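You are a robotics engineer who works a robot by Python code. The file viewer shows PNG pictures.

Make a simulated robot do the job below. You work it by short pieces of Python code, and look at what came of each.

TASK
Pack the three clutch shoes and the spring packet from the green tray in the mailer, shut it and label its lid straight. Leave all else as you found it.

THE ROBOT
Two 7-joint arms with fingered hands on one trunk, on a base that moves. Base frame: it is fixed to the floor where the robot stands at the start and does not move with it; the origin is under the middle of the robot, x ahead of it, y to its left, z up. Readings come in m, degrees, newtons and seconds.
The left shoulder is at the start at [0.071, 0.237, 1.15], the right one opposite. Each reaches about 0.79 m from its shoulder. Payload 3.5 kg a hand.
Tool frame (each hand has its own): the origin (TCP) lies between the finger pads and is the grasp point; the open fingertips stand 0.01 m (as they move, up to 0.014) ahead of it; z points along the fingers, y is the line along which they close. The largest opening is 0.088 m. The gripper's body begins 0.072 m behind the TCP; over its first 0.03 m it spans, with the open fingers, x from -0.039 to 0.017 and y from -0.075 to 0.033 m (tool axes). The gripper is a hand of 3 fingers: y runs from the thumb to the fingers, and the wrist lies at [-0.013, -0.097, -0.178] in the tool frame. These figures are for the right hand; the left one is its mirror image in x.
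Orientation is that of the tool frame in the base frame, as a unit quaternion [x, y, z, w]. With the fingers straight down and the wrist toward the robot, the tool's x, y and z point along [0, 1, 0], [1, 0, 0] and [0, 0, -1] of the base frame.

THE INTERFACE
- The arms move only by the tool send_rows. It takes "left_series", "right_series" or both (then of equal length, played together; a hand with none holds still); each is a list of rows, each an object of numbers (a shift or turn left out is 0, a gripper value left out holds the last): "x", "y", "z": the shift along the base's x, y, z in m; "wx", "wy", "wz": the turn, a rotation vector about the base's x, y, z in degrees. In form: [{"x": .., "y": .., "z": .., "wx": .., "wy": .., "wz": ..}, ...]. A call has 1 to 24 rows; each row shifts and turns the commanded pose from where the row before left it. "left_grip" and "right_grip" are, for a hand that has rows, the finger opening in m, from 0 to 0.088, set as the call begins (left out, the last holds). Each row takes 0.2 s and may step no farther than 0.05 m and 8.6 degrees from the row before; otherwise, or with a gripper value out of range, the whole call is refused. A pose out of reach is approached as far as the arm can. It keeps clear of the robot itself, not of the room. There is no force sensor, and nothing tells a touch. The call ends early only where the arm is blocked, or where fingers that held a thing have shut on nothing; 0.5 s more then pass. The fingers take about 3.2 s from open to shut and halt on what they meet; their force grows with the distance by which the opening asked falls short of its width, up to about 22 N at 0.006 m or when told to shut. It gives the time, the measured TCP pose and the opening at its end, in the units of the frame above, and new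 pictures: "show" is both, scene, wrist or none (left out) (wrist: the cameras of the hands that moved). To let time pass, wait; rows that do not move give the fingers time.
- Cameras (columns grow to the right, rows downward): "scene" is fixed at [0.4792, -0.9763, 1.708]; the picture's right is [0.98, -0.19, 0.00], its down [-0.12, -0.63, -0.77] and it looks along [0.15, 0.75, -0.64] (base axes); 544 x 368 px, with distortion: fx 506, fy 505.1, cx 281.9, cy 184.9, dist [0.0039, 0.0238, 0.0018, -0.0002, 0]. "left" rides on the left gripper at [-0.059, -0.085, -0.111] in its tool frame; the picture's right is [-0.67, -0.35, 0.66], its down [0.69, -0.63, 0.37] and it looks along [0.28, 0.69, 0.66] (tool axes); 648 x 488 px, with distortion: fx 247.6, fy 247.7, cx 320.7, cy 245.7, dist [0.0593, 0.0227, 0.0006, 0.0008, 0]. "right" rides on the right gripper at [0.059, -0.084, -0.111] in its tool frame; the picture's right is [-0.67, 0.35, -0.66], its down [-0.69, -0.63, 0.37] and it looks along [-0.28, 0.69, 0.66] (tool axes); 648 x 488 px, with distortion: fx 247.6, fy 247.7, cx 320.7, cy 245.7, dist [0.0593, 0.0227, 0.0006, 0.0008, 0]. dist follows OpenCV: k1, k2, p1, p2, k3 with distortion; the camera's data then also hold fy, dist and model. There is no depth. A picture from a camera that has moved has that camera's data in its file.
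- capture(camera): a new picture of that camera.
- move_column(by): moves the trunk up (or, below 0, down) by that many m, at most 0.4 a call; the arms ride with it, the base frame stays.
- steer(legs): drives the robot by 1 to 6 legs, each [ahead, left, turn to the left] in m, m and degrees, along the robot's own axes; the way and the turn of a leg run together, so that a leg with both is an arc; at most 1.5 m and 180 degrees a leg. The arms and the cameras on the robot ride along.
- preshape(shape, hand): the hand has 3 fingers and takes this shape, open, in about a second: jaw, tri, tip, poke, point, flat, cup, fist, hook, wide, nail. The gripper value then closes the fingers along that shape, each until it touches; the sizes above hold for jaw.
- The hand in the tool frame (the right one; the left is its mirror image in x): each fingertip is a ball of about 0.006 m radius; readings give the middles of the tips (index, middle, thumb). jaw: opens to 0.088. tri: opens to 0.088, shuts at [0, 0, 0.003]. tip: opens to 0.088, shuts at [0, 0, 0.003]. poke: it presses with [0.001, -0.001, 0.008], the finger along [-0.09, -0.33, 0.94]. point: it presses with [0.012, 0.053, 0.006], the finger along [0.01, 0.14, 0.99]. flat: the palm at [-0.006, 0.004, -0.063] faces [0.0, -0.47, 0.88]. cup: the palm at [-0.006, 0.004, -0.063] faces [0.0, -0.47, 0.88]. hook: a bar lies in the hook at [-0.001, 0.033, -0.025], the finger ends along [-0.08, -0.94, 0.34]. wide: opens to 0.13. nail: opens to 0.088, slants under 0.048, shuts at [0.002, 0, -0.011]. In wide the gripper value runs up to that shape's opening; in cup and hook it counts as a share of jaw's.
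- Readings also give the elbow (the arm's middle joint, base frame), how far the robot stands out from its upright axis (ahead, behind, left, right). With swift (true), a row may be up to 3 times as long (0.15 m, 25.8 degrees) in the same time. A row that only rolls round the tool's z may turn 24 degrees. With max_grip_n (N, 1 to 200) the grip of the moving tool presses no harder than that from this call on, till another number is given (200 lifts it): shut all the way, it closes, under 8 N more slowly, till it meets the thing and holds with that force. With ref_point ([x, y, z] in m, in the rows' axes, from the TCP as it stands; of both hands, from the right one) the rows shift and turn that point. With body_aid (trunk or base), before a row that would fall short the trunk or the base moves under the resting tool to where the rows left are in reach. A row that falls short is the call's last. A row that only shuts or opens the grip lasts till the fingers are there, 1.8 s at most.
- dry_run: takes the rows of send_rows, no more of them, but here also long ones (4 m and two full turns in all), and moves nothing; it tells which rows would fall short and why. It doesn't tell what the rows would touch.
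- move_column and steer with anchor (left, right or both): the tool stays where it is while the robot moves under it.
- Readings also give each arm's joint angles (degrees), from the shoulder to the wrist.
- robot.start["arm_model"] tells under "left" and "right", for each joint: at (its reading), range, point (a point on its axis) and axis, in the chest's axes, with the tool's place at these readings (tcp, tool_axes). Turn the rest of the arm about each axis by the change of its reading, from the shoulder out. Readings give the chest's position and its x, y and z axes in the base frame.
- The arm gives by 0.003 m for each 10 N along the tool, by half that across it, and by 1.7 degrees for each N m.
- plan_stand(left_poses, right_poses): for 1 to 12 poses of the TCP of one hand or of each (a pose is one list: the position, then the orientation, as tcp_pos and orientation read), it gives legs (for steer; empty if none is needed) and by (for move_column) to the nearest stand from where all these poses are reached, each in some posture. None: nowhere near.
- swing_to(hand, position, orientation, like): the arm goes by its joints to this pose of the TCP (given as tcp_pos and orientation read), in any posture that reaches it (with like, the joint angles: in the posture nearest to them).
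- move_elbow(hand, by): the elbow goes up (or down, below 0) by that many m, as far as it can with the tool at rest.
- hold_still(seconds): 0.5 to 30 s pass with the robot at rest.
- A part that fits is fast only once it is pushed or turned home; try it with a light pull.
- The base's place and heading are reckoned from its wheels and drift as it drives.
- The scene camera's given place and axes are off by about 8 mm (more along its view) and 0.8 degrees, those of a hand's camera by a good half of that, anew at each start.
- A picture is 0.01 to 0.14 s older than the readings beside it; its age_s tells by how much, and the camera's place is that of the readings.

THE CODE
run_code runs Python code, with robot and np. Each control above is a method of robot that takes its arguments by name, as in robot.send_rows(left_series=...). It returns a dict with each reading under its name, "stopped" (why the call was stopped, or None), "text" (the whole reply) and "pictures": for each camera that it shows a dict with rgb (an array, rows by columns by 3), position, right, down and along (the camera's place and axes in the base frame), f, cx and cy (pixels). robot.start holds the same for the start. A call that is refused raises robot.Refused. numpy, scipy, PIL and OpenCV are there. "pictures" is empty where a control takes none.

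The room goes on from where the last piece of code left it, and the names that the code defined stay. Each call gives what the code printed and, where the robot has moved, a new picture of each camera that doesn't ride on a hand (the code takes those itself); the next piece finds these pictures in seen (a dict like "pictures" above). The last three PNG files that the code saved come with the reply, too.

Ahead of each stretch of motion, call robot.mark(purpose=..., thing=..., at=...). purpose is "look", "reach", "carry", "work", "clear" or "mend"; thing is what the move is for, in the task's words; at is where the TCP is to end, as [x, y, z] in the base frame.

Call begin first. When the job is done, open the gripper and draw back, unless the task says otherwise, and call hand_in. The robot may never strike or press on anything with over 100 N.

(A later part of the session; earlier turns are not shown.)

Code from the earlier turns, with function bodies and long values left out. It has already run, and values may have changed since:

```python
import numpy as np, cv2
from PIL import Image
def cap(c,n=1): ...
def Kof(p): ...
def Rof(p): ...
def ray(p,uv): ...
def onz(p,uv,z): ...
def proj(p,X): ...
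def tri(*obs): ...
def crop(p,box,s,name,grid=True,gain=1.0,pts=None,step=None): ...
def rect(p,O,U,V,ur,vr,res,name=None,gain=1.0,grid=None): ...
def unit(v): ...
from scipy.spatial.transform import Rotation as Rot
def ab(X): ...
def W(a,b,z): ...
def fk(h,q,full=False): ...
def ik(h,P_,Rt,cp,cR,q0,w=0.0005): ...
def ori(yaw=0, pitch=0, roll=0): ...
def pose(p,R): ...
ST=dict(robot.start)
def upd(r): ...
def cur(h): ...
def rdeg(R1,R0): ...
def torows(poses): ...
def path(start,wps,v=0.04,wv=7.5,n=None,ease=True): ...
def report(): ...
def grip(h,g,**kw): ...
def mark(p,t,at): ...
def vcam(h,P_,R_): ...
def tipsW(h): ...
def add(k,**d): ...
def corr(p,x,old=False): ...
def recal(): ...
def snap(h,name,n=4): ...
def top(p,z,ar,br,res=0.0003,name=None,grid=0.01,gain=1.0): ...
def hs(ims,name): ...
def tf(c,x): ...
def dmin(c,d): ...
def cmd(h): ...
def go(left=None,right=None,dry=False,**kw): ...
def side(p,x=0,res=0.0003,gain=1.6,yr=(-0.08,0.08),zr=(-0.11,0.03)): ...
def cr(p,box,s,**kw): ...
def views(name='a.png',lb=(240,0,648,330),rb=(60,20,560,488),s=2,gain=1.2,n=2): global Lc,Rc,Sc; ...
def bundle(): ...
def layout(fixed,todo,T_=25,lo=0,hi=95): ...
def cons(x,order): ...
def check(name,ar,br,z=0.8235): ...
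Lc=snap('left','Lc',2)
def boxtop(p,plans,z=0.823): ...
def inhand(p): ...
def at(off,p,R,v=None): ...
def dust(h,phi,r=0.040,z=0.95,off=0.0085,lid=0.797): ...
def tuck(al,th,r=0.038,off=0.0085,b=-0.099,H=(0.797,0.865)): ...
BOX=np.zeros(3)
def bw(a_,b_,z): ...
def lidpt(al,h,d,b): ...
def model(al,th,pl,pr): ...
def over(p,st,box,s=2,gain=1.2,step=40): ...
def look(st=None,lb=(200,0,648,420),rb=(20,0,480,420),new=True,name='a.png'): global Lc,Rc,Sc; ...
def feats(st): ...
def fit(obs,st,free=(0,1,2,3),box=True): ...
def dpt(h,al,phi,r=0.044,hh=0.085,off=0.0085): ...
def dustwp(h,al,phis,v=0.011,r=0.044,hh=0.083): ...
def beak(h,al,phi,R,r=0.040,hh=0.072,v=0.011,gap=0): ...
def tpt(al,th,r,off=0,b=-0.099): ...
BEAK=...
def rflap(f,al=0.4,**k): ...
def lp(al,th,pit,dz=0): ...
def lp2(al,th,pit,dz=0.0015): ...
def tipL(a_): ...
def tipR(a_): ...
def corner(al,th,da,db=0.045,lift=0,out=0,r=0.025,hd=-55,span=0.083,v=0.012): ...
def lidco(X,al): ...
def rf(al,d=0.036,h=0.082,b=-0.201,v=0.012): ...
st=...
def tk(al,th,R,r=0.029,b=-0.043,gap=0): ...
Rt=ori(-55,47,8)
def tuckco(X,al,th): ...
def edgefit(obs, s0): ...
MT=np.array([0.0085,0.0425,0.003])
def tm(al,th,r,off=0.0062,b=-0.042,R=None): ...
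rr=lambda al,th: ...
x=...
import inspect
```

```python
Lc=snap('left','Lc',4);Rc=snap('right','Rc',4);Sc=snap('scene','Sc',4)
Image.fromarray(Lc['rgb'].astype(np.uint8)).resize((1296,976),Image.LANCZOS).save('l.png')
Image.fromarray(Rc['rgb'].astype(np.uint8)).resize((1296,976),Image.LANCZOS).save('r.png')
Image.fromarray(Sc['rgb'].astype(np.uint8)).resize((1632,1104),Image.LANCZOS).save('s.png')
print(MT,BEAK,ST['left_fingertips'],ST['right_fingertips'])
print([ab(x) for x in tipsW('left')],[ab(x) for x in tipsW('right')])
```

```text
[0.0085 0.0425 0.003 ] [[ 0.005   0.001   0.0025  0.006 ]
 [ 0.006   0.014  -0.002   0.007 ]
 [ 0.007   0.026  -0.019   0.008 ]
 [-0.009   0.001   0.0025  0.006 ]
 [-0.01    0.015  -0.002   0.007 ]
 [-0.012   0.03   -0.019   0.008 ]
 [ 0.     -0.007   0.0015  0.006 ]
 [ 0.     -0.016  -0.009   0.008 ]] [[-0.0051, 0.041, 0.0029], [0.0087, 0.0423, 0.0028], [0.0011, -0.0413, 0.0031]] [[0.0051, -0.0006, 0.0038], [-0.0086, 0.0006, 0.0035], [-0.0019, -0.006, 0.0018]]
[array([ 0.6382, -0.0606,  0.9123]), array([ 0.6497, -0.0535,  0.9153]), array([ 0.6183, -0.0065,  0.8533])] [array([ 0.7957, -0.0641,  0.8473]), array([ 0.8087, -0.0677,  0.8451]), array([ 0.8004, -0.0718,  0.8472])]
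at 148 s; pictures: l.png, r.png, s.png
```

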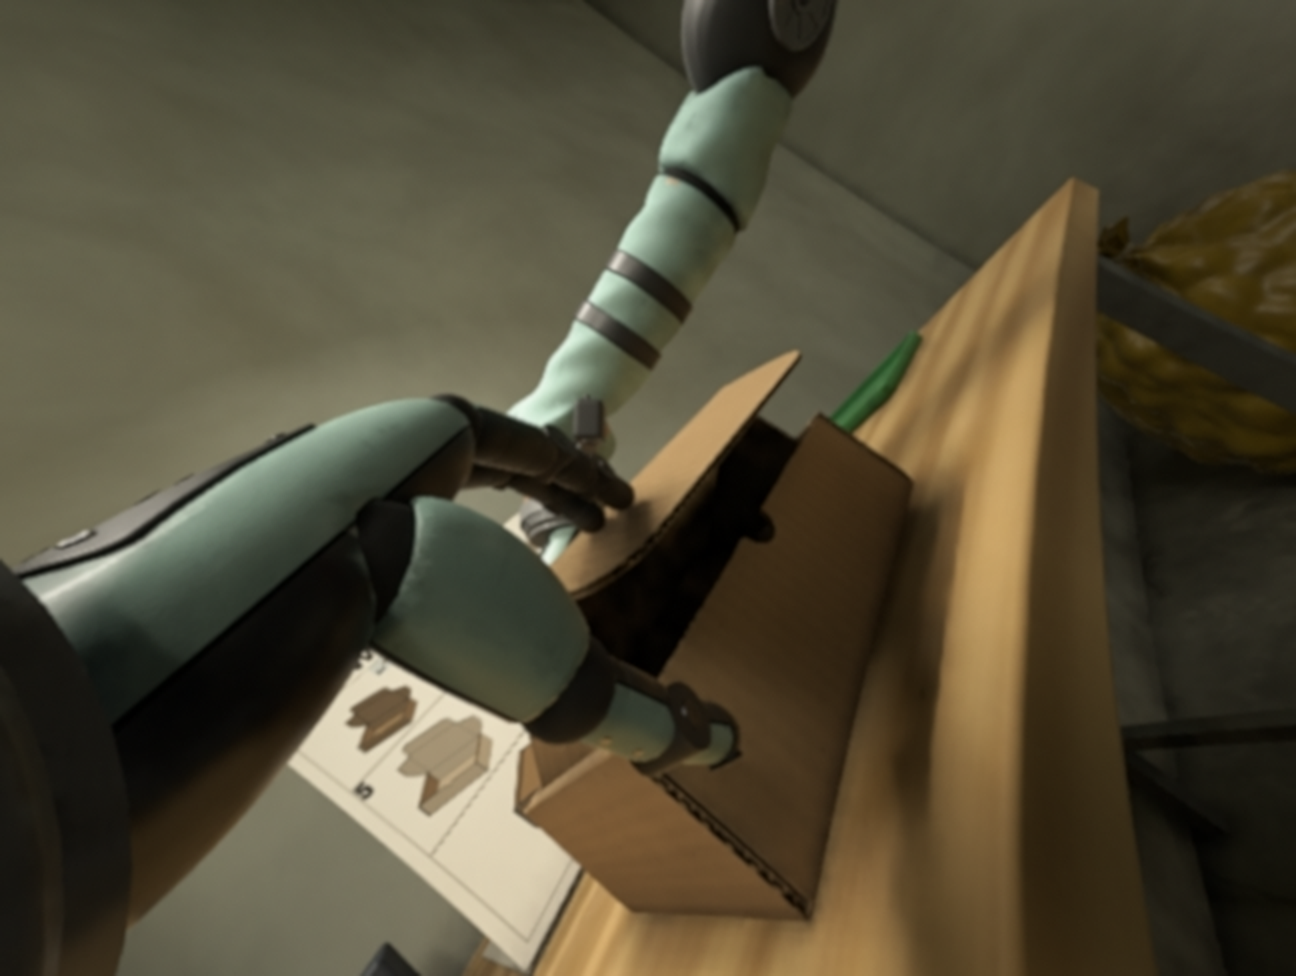

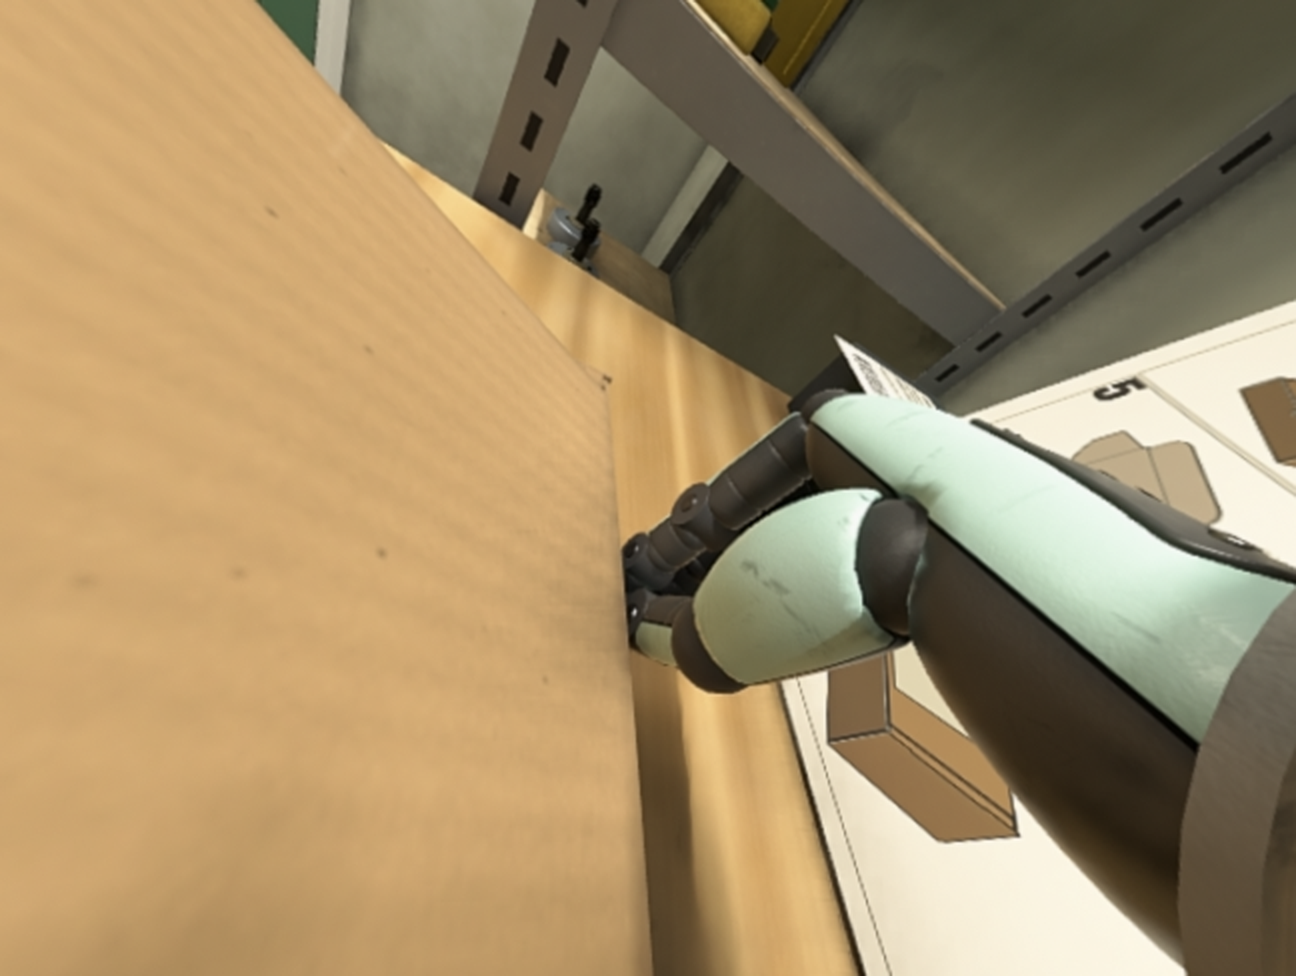

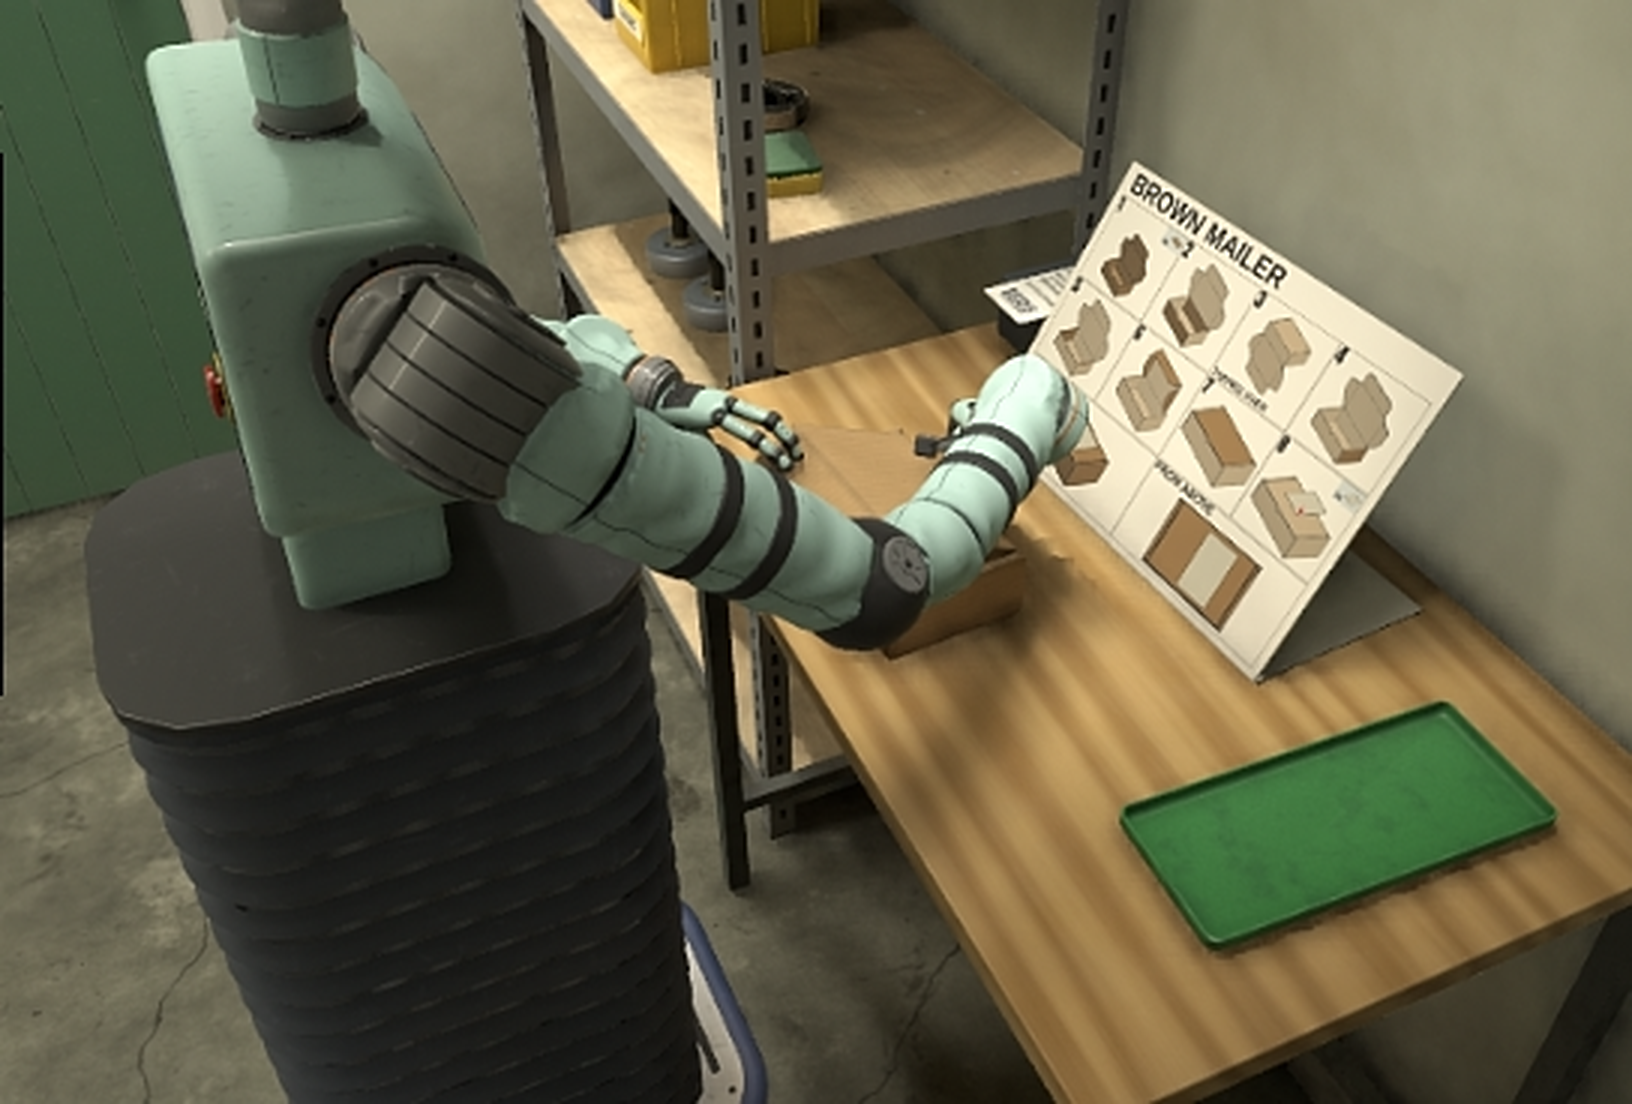

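```python
cp_=np.array(ST['chest position']);cR_=np.array(ST['chest axes']).T
def boxco(X):
    t=ab(X);c,s=np.cos(BOX[2]),np.sin(BOX[2]);da,db=t[0]-0.732-BOX[0],t[1]+0.099-BOX[1]
    return np.array([0.732+c*da+s*db,-0.099-s*da+c*db,t[2]])
print([boxco(x) for x in tipsW('right')],[boxco(x) for x in tipsW('left')])
qr=np.array(ST['right_joint angles']);ql=np.array(ST['left_joint angles'])
print(ik('right',*cur('right'),cp_,cR_,qr))
TR=np.array([[0.005,0.049,0.002],[-0.009,0.05,0.003],[0,-0.05,0.001]])
def straddle(al,R,bf=-0.075,gap=0.0):
    ea=unit(bw(1,0,0)-bw(0,0,0));C=TR@R.T;i=int(np.argmin(C[:2]@ea))
    P=bw(0.8065+gap,bf,0.85)-C[i];t=boxco(P+C[2]);s=np.radians(90-al)
    P[2]+=0.865+(0.7975-t[0])*np.tan(s)+0.0075/np.cos(s)-t[2]
    return P,R
for yaw in (30,40,50,60):
  for pit in (-25,-35):
    for roll in (0,15,30):
        R=ori(yaw,pit,roll);P,_=straddle(60,R)
        q,e,el=ik('right',P,R,cp_,cR_,qr)
        print(yaw,pit,roll,np.round(q),round(e,4),'el',np.round(ab(el),2),'tips',[np.round(boxco(P+R@t),3) for t in TR],'wr',np.round(ab(P+R@[-0.013,-0.097,-0.178]),2))
```

```text
[array([ 0.8026, -0.0618,  0.8473]), array([ 0.8154, -0.0664,  0.8451]), array([ 0.8067, -0.0699,  0.8472])] [array([ 0.6457, -0.047 ,  0.9123]), array([ 0.6577, -0.0407,  0.9153]), array([0.6298, 0.0084, 0.8533])]
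(array([ 47.2962,  15.6065, -42.0801,  61.9464,  93.8391, -64.3152,
       -20.6368]), np.float64(4.0661843731529025e-07), array([ 0.6352, -0.2223,  1.0449]))
30 -25 0 [  58.   19.  -56.   79.   81. -101.   63.] 0.0 el [ 0.6  -0.36  1.09] tips [array([ 0.806, -0.075,  0.871]), array([ 0.813, -0.087,  0.87 ]), array([ 0.728, -0.118,  0.914])] wr [ 0.76 -0.12  1.1 ]
30 -25 15 [ 55.  22. -50.  75.  90. -92.  50.] 0.0 el [ 0.59 -0.38  1.08] tips [array([ 0.806, -0.075,  0.871]), array([ 0.813, -0.087,  0.866]), array([ 0.733, -0.128,  0.911])] wr [ 0.79 -0.17  1.08]
30 -25 30 [ 51.  22. -42.  68. 101. -89.  37.] 0.0 el [ 0.58 -0.39  1.07] tips [array([ 0.806, -0.075,  0.874]), array([ 0.812, -0.085,  0.866]), array([ 0.737, -0.137,  0.908])] wr [ 0.82 -0.22  1.06]
30 -35 0 [  65.   14.  -61.   63.   92. -102.   58.] 0.0 el [ 0.62 -0.32  1.11] tips [array([ 0.806, -0.075,  0.851]), array([ 0.813, -0.087,  0.85 ]), array([ 0.736, -0.115,  0.909])] wr [ 0.8  -0.1   1.08]
30 -35 15 [ 60.  16. -51.  58.  98. -98.  45.] 0.0 el [ 0.61 -0.34  1.1 ] tips [array([ 0.806, -0.075,  0.851]), array([ 0.812, -0.087,  0.846]), array([ 0.743, -0.128,  0.905])] wr [ 0.82 -0.15  1.07]
30 -35 30 [ 59.  15. -45.  48. 109. -97.  30.] 0.0 el [ 0.61 -0.34  1.09] tips [array([ 0.806, -0.075,  0.855]), array([ 0.812, -0.085,  0.846]), array([ 0.749, -0.14 ,  0.902])] wr [ 0.85 -0.2   1.05]
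40 -25 0 [ 59.  20. -57.  77.  83. -97.  50.] 0.0 el [ 0.61 -0.36  1.1 ] tips [array([ 0.806, -0.075,  0.866]), array([ 0.815, -0.086,  0.864]), array([ 0.737, -0.131,  0.909])] wr [ 0.77 -0.13  1.09]
40 -25 15 [ 57.  21. -52.  69.  95. -91.  36.] 0.0 el [ 0.6  -0.37  1.09] tips [array([ 0.806, -0.075,  0.865]), array([ 0.815, -0.085,  0.86 ]), array([ 0.743, -0.14 ,  0.905])] wr [ 0.81 -0.17  1.08]
40 -25 30 [ 55.  19. -43.  57. 107. -93.  24.] 0.0 el [ 0.6  -0.36  1.08] tips [array([ 0.806, -0.075,  0.867]), array([ 0.814, -0.084,  0.859]), array([ 0.749, -0.148,  0.902])] wr [ 0.84 -0.21  1.05]
40 -35 0 [  64.   13.  -59.   61.   90. -102.   47.] 0.0 el [ 0.61 -0.32  1.11] tips [array([ 0.806, -0.075,  0.847]), array([ 0.815, -0.086,  0.845]), array([ 0.744, -0.126,  0.904])] wr [ 0.8  -0.1   1.08]
40 -35 15 [ 64.  14. -54.  51. 101. -98.  31.] 0.0 el [ 0.62 -0.32  1.11] tips [array([ 0.806, -0.075,  0.845]), array([ 0.814, -0.086,  0.84 ]), array([ 0.753, -0.138,  0.899])] wr [ 0.84 -0.15  1.06]
40 -35 30 [  65.    8.  -43.   29.  110. -101.   14.] 0.0 el [ 0.62 -0.29  1.12] tips [array([ 0.806, -0.075,  0.848]), array([ 0.813, -0.084,  0.839]), array([ 0.761, -0.149,  0.895])] wr [ 0.87 -0.19  1.04]
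50 -25 0 [ 60.  20. -58.  74.  84. -94.  37.] 0.0 el [ 0.61 -0.36  1.1 ] tips [array([ 0.806, -0.075,  0.86 ]), array([ 0.817, -0.084,  0.858]), array([ 0.748, -0.143,  0.902])] wr [ 0.78 -0.13  1.08]
50 -25 15 [ 60.  20. -54.  62.  99. -91.  23.] 0.0 el [ 0.61 -0.36  1.1 ] tips [array([ 0.806, -0.075,  0.858]), array([ 0.816, -0.084,  0.853]), array([ 0.756, -0.15 ,  0.898])] wr [ 0.82 -0.17  1.07]
50 -25 30 [ 61.  14. -47.  42. 113. -96.   9.] 0.0 el [ 0.61 -0.33  1.1 ] tips [array([ 0.806, -0.075,  0.859]), array([ 0.815, -0.083,  0.851]), array([ 0.763, -0.157,  0.894])] wr [ 0.86 -0.2   1.04]
50 -35 0 [  65.   12.  -60.   59.   90. -100.   35.] 0.0 el [ 0.62 -0.31  1.11] tips [array([ 0.806, -0.075,  0.841]), array([ 0.817, -0.085,  0.84 ]), array([ 0.754, -0.136,  0.899])] wr [ 0.8  -0.1   1.07]
50 -35 15 [ 66.   9. -55.  41. 103. -99.  18.] 0.0 el [ 0.62 -0.3   1.12] tips [array([ 0.806, -0.075,  0.838]), array([ 0.816, -0.084,  0.833]), array([ 0.765, -0.147,  0.893])] wr [ 0.85 -0.14  1.06]
50 -35 30 [ 73.   2. -60.  11. 126. -99.  -3.] 0.0109 el [ 0.62 -0.25  1.14] tips [array([ 0.806, -0.075,  0.84 ]), array([ 0.815, -0.083,  0.832]), array([ 0.774, -0.156,  0.887])] wr [ 0.89 -0.17  1.03]
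60 -25 0 [ 60.  19. -58.  71.  86. -92.  23.] 0.0 el [ 0.61 -0.36  1.1 ] tips [array([ 0.806, -0.075,  0.852]), array([ 0.818, -0.082,  0.851]), array([ 0.761, -0.152,  0.895])] wr [ 0.79 -0.13  1.08]
60 -25 15 [ 62.  16. -54.  53. 103. -92.   9.] 0.0 el [ 0.61 -0.34  1.11] tips [array([ 0.806, -0.075,  0.85 ]), array([ 0.818, -0.082,  0.845]), array([ 0.77 , -0.158,  0.89 ])] wr [ 0.84 -0.16  1.06]
60 -25 30 [ 73.   3. -58.  11. 128. -98. -14.] 0.0022 el [ 0.62 -0.26  1.14] tips [array([ 0.806, -0.075,  0.851]), array([ 0.816, -0.081,  0.842]), array([ 0.778, -0.163,  0.885])] wr [ 0.88 -0.19  1.04]
60 -35 0 [ 65.  11. -60.  56.  90. -98.  22.] 0.0 el [ 0.62 -0.31  1.11] tips [array([ 0.806, -0.075,  0.835]), array([ 0.818, -0.083,  0.833]), array([ 0.765, -0.144,  0.892])] wr [ 0.81 -0.1   1.07]
60 -35 15 [  69.    3.  -49.   27.   98. -100.    2.] 0.0 el [ 0.62 -0.26  1.13] tips [array([ 0.806, -0.075,  0.831]), array([ 0.818, -0.082,  0.826]), array([ 0.778, -0.153,  0.885])] wr [ 0.86 -0.13  1.05]
60 -35 30 [ 74.   2. -68.  11. 131. -99. -11.] 0.0259 el [ 0.62 -0.25  1.14] tips [array([ 0.806, -0.075,  0.831]), array([ 0.816, -0.081,  0.823]), array([ 0.789, -0.16 ,  0.879])] wr [ 0.91 -0.16  1.02]
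at 148 s; pictures: none, as the robot has not moved
```

```python
Rs=ori(38,-33,0);Ps,_=straddle(60,Rs,bf=-0.075)
P0,R0=cmd('right')
from scipy.spatial.transform import Slerp
sl=Slerp([0,1],Rot.from_matrix([R0,Rs]))
N=16;rp=[]
for i in range(1,N+1):
    u=i/N;s=u*u*(3-2*u);R=sl(min(1,s*1.1)).as_matrix();g=min(1,i*0.2/3.2)
    T=TR.copy();T[:,1]=np.sign(TR[:,1])*(0.006+0.044*g)
    idx=bw(0.8065+0.006*np.sin(np.pi*u),-0.062-0.013*s,0.847+(boxco(Ps+Rs@TR[0])[2]-0.847)*s+0.03*np.sin(np.pi*min(1,u)**0.5))
    P=idx-R@T[0];rp.append((P,R));t=boxco(P+R@T[2])
    print(i,np.round(boxco(P),3),np.round(t,3),'thumb clear',np.round(-lidco(P+R@T[2],65)[1]-0.0075,4))
go(right=rp,raw=True,dry=True)
for R in (Rt,ori(-55,52,8),ori(-50,52,8),ori(-55,47,15),ori(-55,52,0),ori(-45,55,8)):
    T=np.array([[-0.005,0.008,0.003],[0.009,0.009,0.003],[0,-0.009,0.003]])
    print([np.round((boxco(bw(0.7,0,0.9)+R@t)-[0.7,0,0.9])[[0,2]],4) for t in T])
    for P in (bw(0.607,-0.075,0.92),bw(0.66,-0.075,0.875)):
        q,e,el=ik('left',P,R,cp_,cR_,ql);print('   ',np.round(q),round(e,4),np.round(ab(el),2),np.round(ab(P+R@[0.013,-0.097,-0.178]),3))
go(left=[(bw(0.607,-0.075,0.92),Rt),(bw(0.66,-0.075,0.875),Rt)],dry=True);
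```

```text
1 [ 0.808 -0.072  0.868] [ 0.805 -0.08   0.866] thumb clear -0.0036
2 [ 0.808 -0.075  0.874] [ 0.803 -0.085  0.872] thumb clear 0.0009
3 [ 0.808 -0.078  0.877] [ 0.801 -0.091  0.875] thumb clear 0.003
4 [ 0.807 -0.081  0.879] [ 0.798 -0.096  0.878] thumb clear 0.004
5 [ 0.805 -0.084  0.88 ] [ 0.794 -0.101  0.88 ] thumb clear 0.0046
6 [ 0.804 -0.087  0.88 ] [ 0.79  -0.106  0.882] thumb clear 0.0051
7 [ 0.801 -0.09   0.881] [ 0.786 -0.109  0.885] thumb clear 0.0058
8 [ 0.799 -0.092  0.882] [ 0.781 -0.113  0.888] thumb clear 0.0067
9 [ 0.796 -0.094  0.883] [ 0.776 -0.115  0.892] thumb clear 0.0078
10 [ 0.793 -0.095  0.883] [ 0.771 -0.116  0.896] thumb clear 0.009
11 [ 0.791 -0.096  0.884] [ 0.765 -0.117  0.9  ] thumb clear 0.0103
12 [ 0.788 -0.097  0.884] [ 0.76  -0.117  0.903] thumb clear 0.0114
13 [ 0.784 -0.097  0.885] [ 0.755 -0.117  0.907] thumb clear 0.0122
14 [ 0.782 -0.099  0.883] [ 0.75  -0.12   0.907] thumb clear 0.0103
15 [ 0.778 -0.1    0.882] [ 0.745 -0.123  0.907] thumb clear 0.0083
16 [ 0.775 -0.102  0.881] [ 0.74  -0.126  0.907] thumb clear 0.0063
16 rows; every row is in reach
right fingertips at the last pose, as now bent (base frame): [[0.77, 0.072, 0.878], [0.782, 0.064, 0.877], [0.773, 0.064, 0.882]]
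[array([-0.0008,  0.0031]), array([0.0114, 0.0057]), array([-0.001 , -0.0085])]
    [ -16.   17.  -31.  124. -126.   32.  107.] 0.0 [0.25 0.22 0.95] [0.494 0.073 0.972]
    [  -2.   24.  -38.  109. -101.   17.  100.] 0.0 [0.32 0.26 0.96] [0.547 0.077 0.927]
[array([-0.001 ,  0.0037]), array([0.0111, 0.0064]), array([-0.0006, -0.0089])]
    [ -11.   25.  -38.  121. -103.   17.   97.] 0.0 [0.27 0.26 0.96] [0.494 0.077 0.955]
    [ -4.  21. -34. 105. -78.  22.  71.] 0.0 [0.31 0.24 0.95] [0.546 0.081 0.91 ]
[array([-0.0002,  0.0037]), array([0.0113, 0.0064]), array([-0.0009, -0.0089])]
    [ -17.   18.  -35.  122. -111.   20.   97.] 0.0 [0.24 0.22 0.96] [0.479 0.067 0.955]
    [ -7.  19. -35. 107. -79.  17.  73.] 0.0 [0.3  0.23 0.95] [0.532 0.071 0.91 ]
[array([-0.0011,  0.0024]), array([0.0107, 0.0067]), array([-0.0001, -0.0083])]
    [ -17.   16.  -32.  124. -127.   31.  101.] 0.0 [0.24 0.22 0.96] [0.489 0.069 0.972]
    [  -3.   23.  -37.  110. -104.   17.   94.] 0.0 [0.32 0.25 0.95] [0.541 0.073 0.927]
[array([-0.0006,  0.0045]), array([0.0118, 0.0052]), array([-0.0016, -0.0089])]
    [ -11.   26.  -37.  121. -101.   18.  104.] 0.0 [0.27 0.26 0.96] [0.497 0.08  0.953]
    [ -1.  25. -38. 105. -65.  18.  73.] 0.0 [0.33 0.26 0.96] [0.55  0.084 0.908]
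[array([0.0004, 0.0041]), array([0.0111, 0.0068]), array([-0.0008, -0.009 ])]
    [-14.  24. -42. 121. -86.   3.  82.] 0.0 [0.25 0.25 0.96] [0.466 0.058 0.944]
    [   7.   34.  -57.  106. -104.  -21.  129.] 0.0 [0.37 0.29 0.98] [0.519 0.062 0.899]
5 rows; every row is in reach
left fingertips at the last pose, as now bent (base frame): [[0.674, 0.035, 0.902], [0.684, 0.045, 0.905], [0.641, 0.083, 0.843]]
at 148 s; pictures: scene
```

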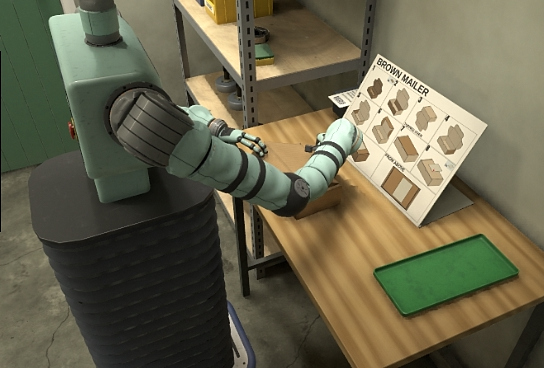

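```python
Ps,_=straddle(60,Rs,bf=-0.075,gap=-0.003)
rp=[]
for i in range(1,N+1):
    u=i/N;s=u*u*(3-2*u);R=sl(min(1,s*1.1)).as_matrix();g=min(1,i*0.2/3.2)
    T=TR.copy();T[:,1]=np.sign(TR[:,1])*(0.006+0.044*g)
    idx=bw(0.8035+0.009*np.sin(np.pi*u**0.5),-0.060-0.015*s,0.847+(boxco(Ps+Rs@TR[0])[2]-0.847)*s+0.03*np.sin(np.pi*u**0.5))
    rp.append((idx-R@T[0],R))
mark('reach','mailer lid',Ps)
go(right=rp,raw=True,right_grip=0.088)
print([boxco(x) for x in tipsW('right')])
look((65.4,50,90,90),rb=(0,0,500,488))
```

```text
left [ 0.629  -0.0315  0.8851] yaw,pitch,roll [-55.   47.2   8.2] open 0.0714 [-8.2, 34.9, -34.2, 116.6, -81.6, 17.2, 84.8] elbow [0.296 0.303 0.982]
right [ 0.7663 -0.1073  0.8817] yaw,pitch,roll [ 37.7 -33.2  -0.3] open 0.0812 [64.1, 16.5, -61.6, 68.5, 90.6, -101.6, 53.2] elbow [ 0.62  -0.338  1.112]
stopped None t 152.1
[array([ 0.8   , -0.0765,  0.8528]), array([ 0.8087, -0.0881,  0.8517]), array([ 0.7343, -0.1259,  0.9084])]
at 152 s; pictures: scene, a.png, s.png
```

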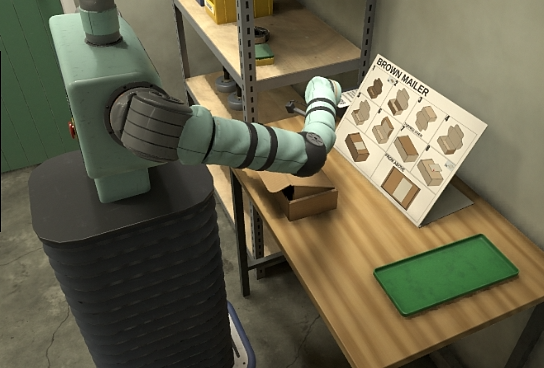

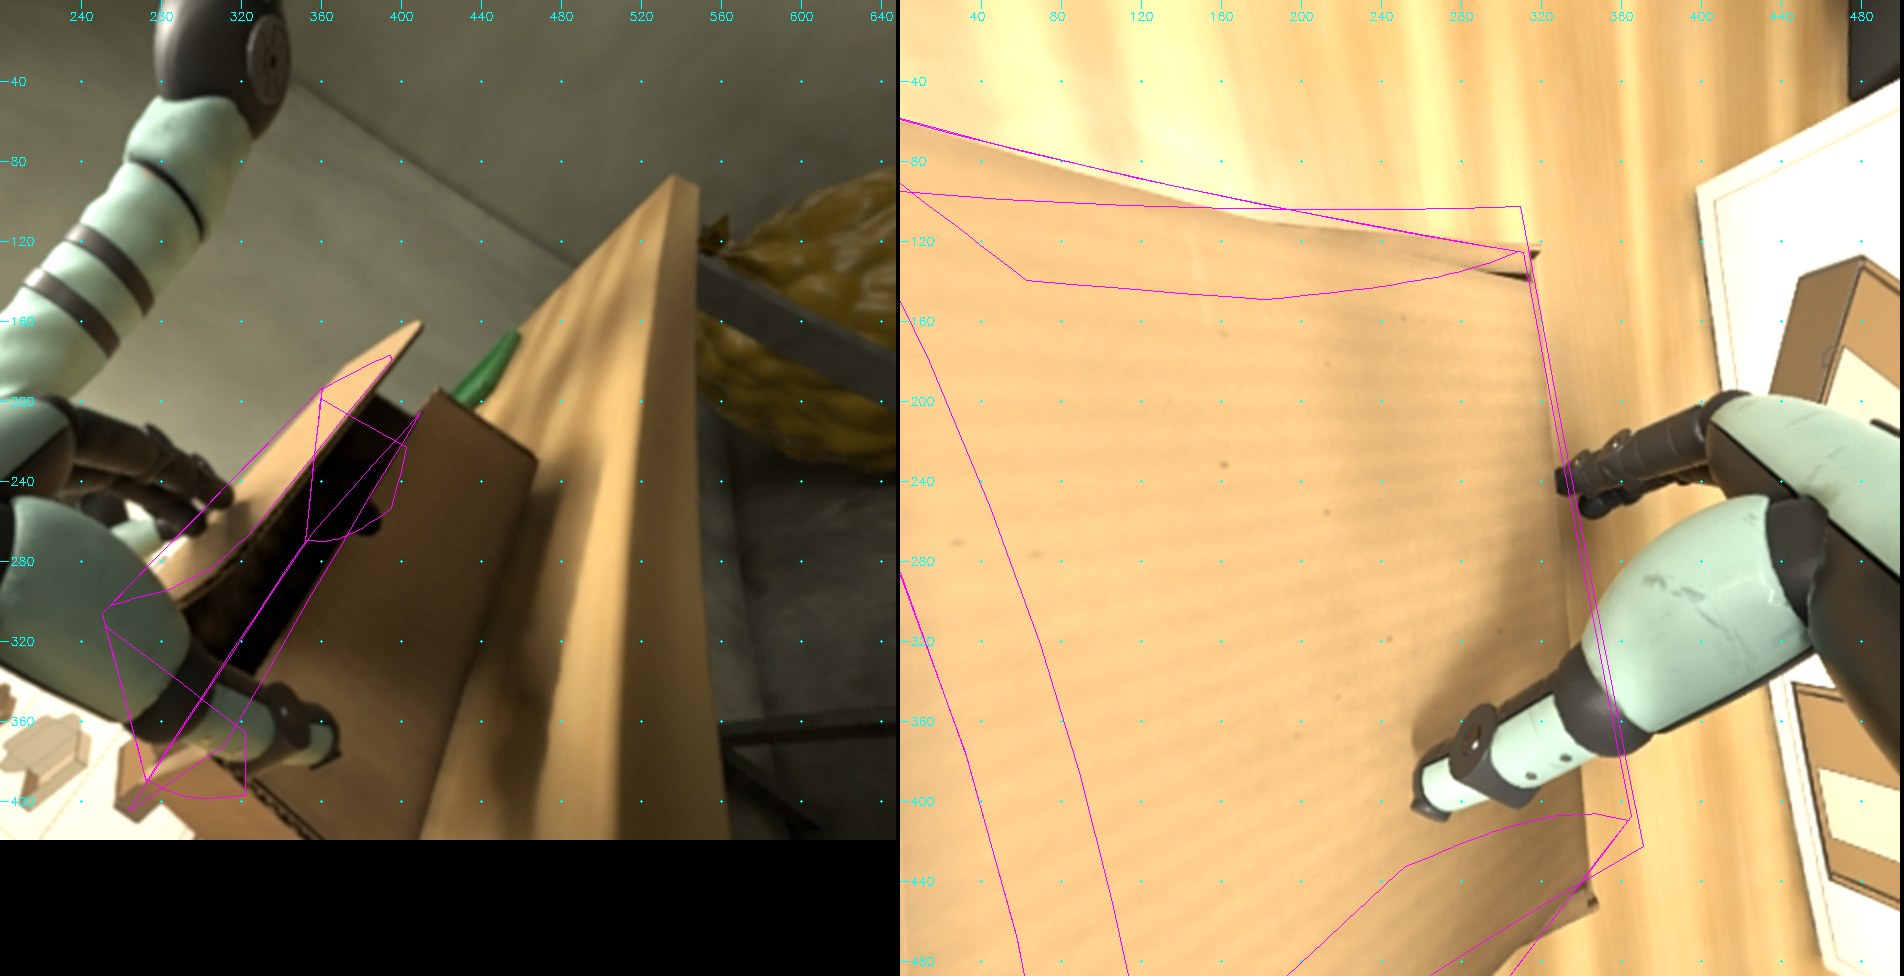

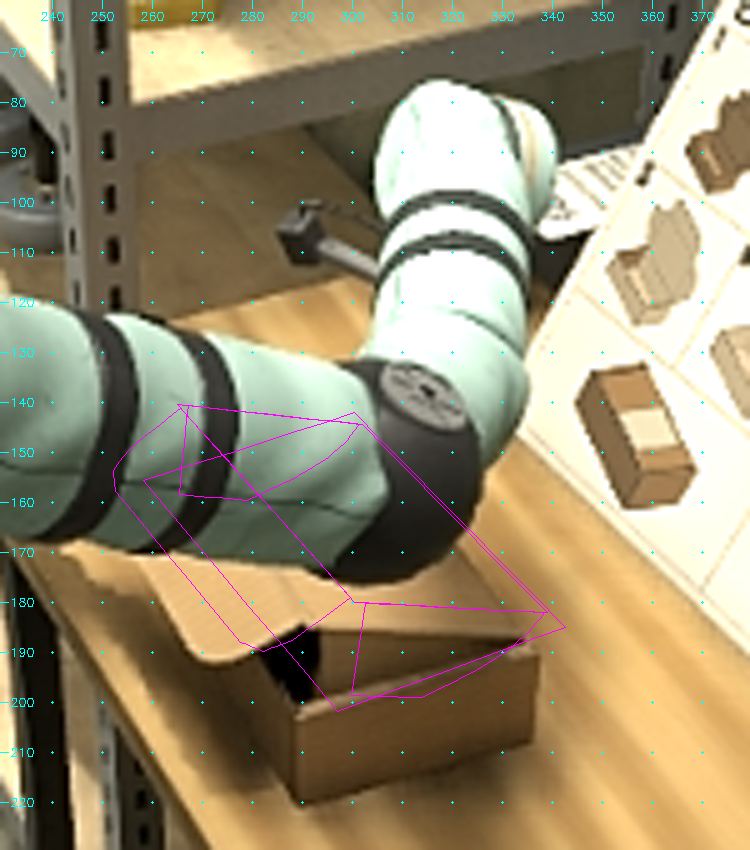

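```python
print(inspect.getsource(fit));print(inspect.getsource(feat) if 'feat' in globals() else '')
print(ST['right_fingertips'],cmd('right')[0],Ps)
```

```text
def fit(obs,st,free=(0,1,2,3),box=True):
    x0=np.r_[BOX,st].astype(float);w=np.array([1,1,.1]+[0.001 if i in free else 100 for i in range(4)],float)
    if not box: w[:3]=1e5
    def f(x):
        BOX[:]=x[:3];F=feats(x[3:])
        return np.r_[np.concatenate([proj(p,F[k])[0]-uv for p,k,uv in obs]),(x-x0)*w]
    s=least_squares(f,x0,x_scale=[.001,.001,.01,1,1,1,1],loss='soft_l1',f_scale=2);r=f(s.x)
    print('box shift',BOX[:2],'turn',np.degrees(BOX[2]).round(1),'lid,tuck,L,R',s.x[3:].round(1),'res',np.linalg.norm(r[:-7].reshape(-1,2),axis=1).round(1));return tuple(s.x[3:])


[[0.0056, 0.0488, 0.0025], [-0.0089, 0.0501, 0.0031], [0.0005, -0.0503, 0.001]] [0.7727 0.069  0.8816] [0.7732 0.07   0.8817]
at 154 s; pictures: scene
```

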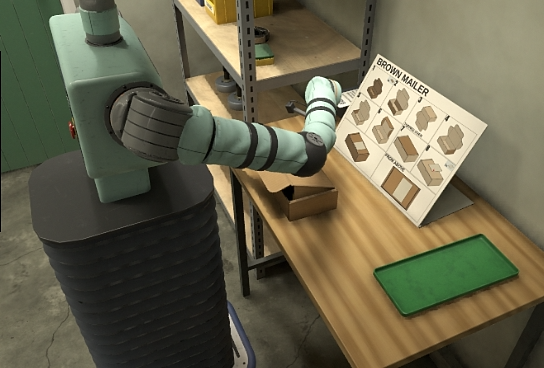

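```python
print({k:np.round(boxco(v),4) for k,v in feats((65,50,90,90)).items()})
obs=[(Sc,'FR',(289,204)),(Sc,'BR',(337,190)),(Sc,'FRb',(290,220)),(Sc,'BRb',(336,207.5)),(Sc,'lidR',(290.5,185)),
(Lc,'FR',(418,194)),(Lc,'FRb',(468,229)),(Rc,'BL',(320,121)),(Rc,'BR',(349,454)),(Lc,'BL',(268,410))]
st=fit(obs,(65.4,50,90,90),free=(0,))
print([boxco(x) for x in tipsW('right')],[boxco(x) for x in tipsW('left')])
look(st,lb=(200,100,648,488),rb=(0,0,500,488))
```

```text
{'FL': array([0.664 , 0.0103, 0.864 ]), 'FR': array([ 0.664, -0.208,  0.864]), 'BR': array([ 0.8  , -0.208,  0.864]), 'BL': array([0.8   , 0.0103, 0.864 ]), 'FRb': array([ 0.664, -0.208,  0.801]), 'BRb': array([ 0.8  , -0.208,  0.801]), 'FLb': array([0.664 , 0.0103, 0.801 ]), 'BLb': array([0.8   , 0.0103, 0.801 ]), 'lidL': array([ 0.6806, -0.003 ,  0.9195]), 'lidR': array([ 0.6806, -0.195 ,  0.9195]), 'dL': array([ 0.6796, -0.003 ,  0.8582]), 'dL2': array([ 0.7222, -0.003 ,  0.8383]), 'dR': array([ 0.6796, -0.195 ,  0.8582]), 'dR2': array([ 0.7222, -0.195 ,  0.8383]), 'tL': array([ 0.6353, -0.014 ,  0.8984]), 'tR': array([ 0.6353, -0.184 ,  0.8984])}
box shift [-0.0114 -0.0101] turn -2.4 lid,tuck,L,R [70.9 50.  90.  90. ] res [ 1.2  1.1  1.5  0.3  1.   2.3  2.6  0.1  3.3 15.6]
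[array([ 0.8043, -0.0658,  0.8528]), array([ 0.8142, -0.0764,  0.8517]), array([ 0.7446, -0.1223,  0.9084])] [array([ 0.6483, -0.0546,  0.9122]), array([ 0.6615, -0.0466,  0.9141]), array([ 0.6261, -0.0013,  0.8532])]
at 157 s; pictures: a.png, s.png
```

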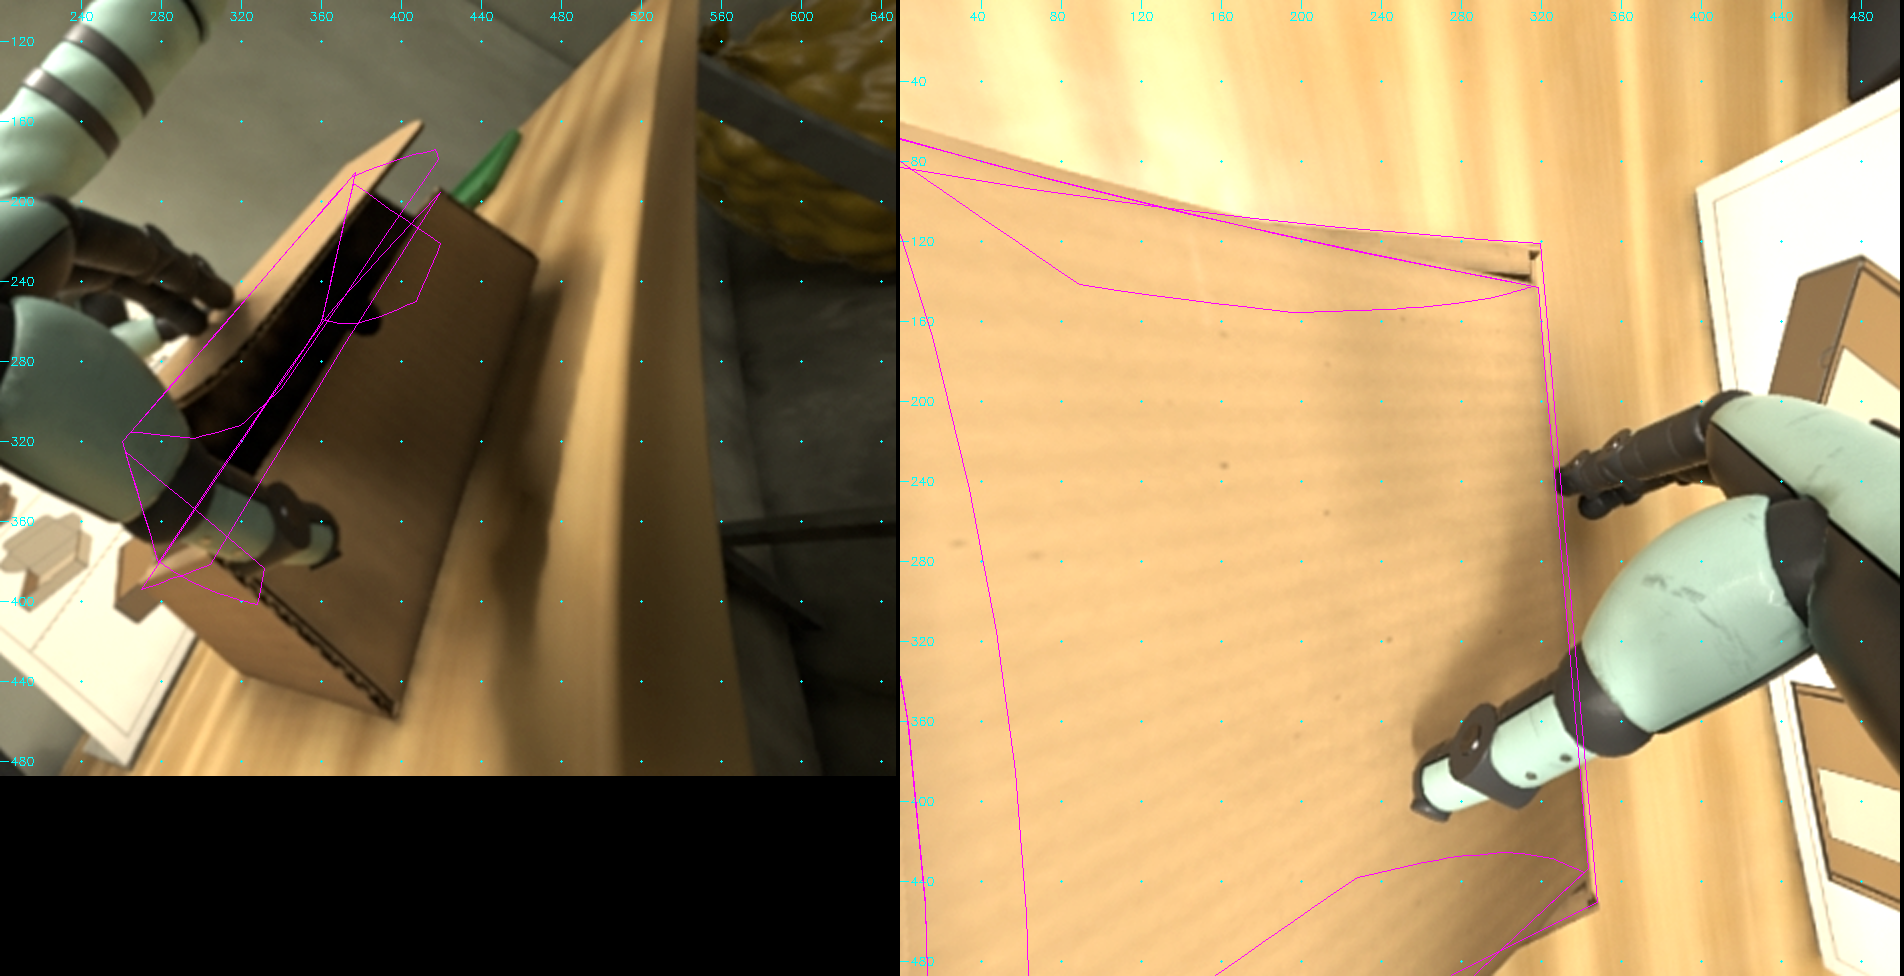

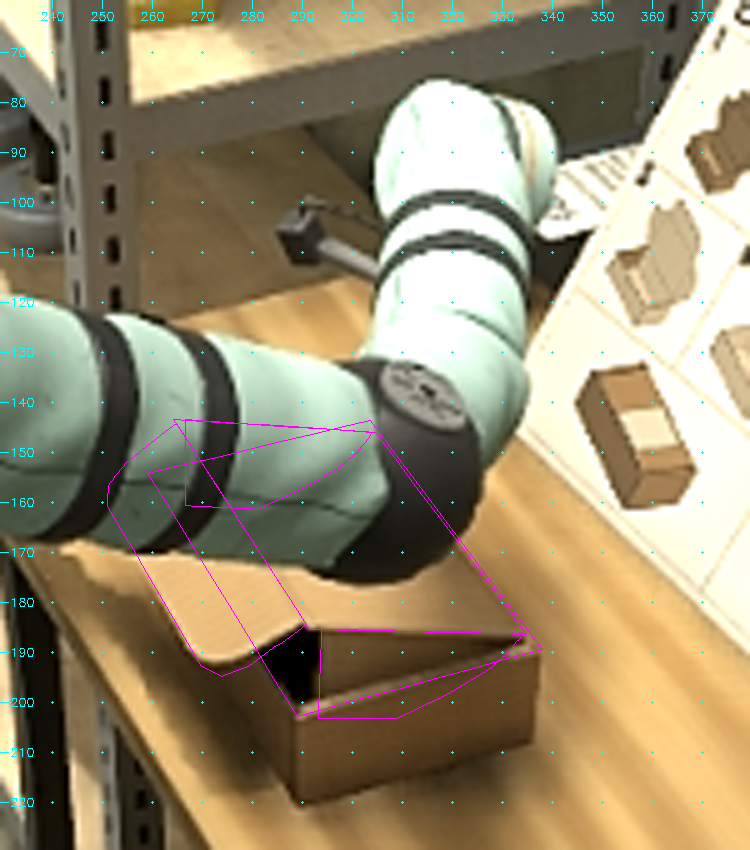

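```python
Rn=ori(-55,52,8)
Pn=bw(0.613,-0.068,0.930)
mark('reach','tuck flap of the mailer lid',Pn)
go(left=[(bw(0.615,-0.04,0.908),Rt),(Pn,Rn)],v=0.006,left_grip=0.005)
print([boxco(x) for x in tipsW('right')],[boxco(x) for x in tipsW('left')])
look((57,40,90,90),lb=(200,100,648,488),rb=(0,0,500,488))
```

```text
left [ 0.6028 -0.0742  0.9287] yaw,pitch,roll [-54.7  51.7   7.8] open 0.0102 [-8.0, 34.4, -40.7, 124.9, -103.8, 9.5, 108.9] elbow [0.293 0.3   0.977]
right [ 0.7665 -0.1075  0.8818] yaw,pitch,roll [ 37.8 -33.3  -0.3] open 0.0812 [64.1, 16.5, -61.6, 68.5, 90.6, -101.6, 53.2] elbow [ 0.62  -0.338  1.112]
stopped None t 159.9
[array([ 0.8043, -0.0659,  0.8529]), array([ 0.8143, -0.0765,  0.8517]), array([ 0.7448, -0.1225,  0.9086])] [array([ 0.6131, -0.0791,  0.9324]), array([ 0.6259, -0.0749,  0.9422]), array([ 0.6123, -0.0666,  0.9239])]
at 160 s; pictures: scene, a.png, s.png
```

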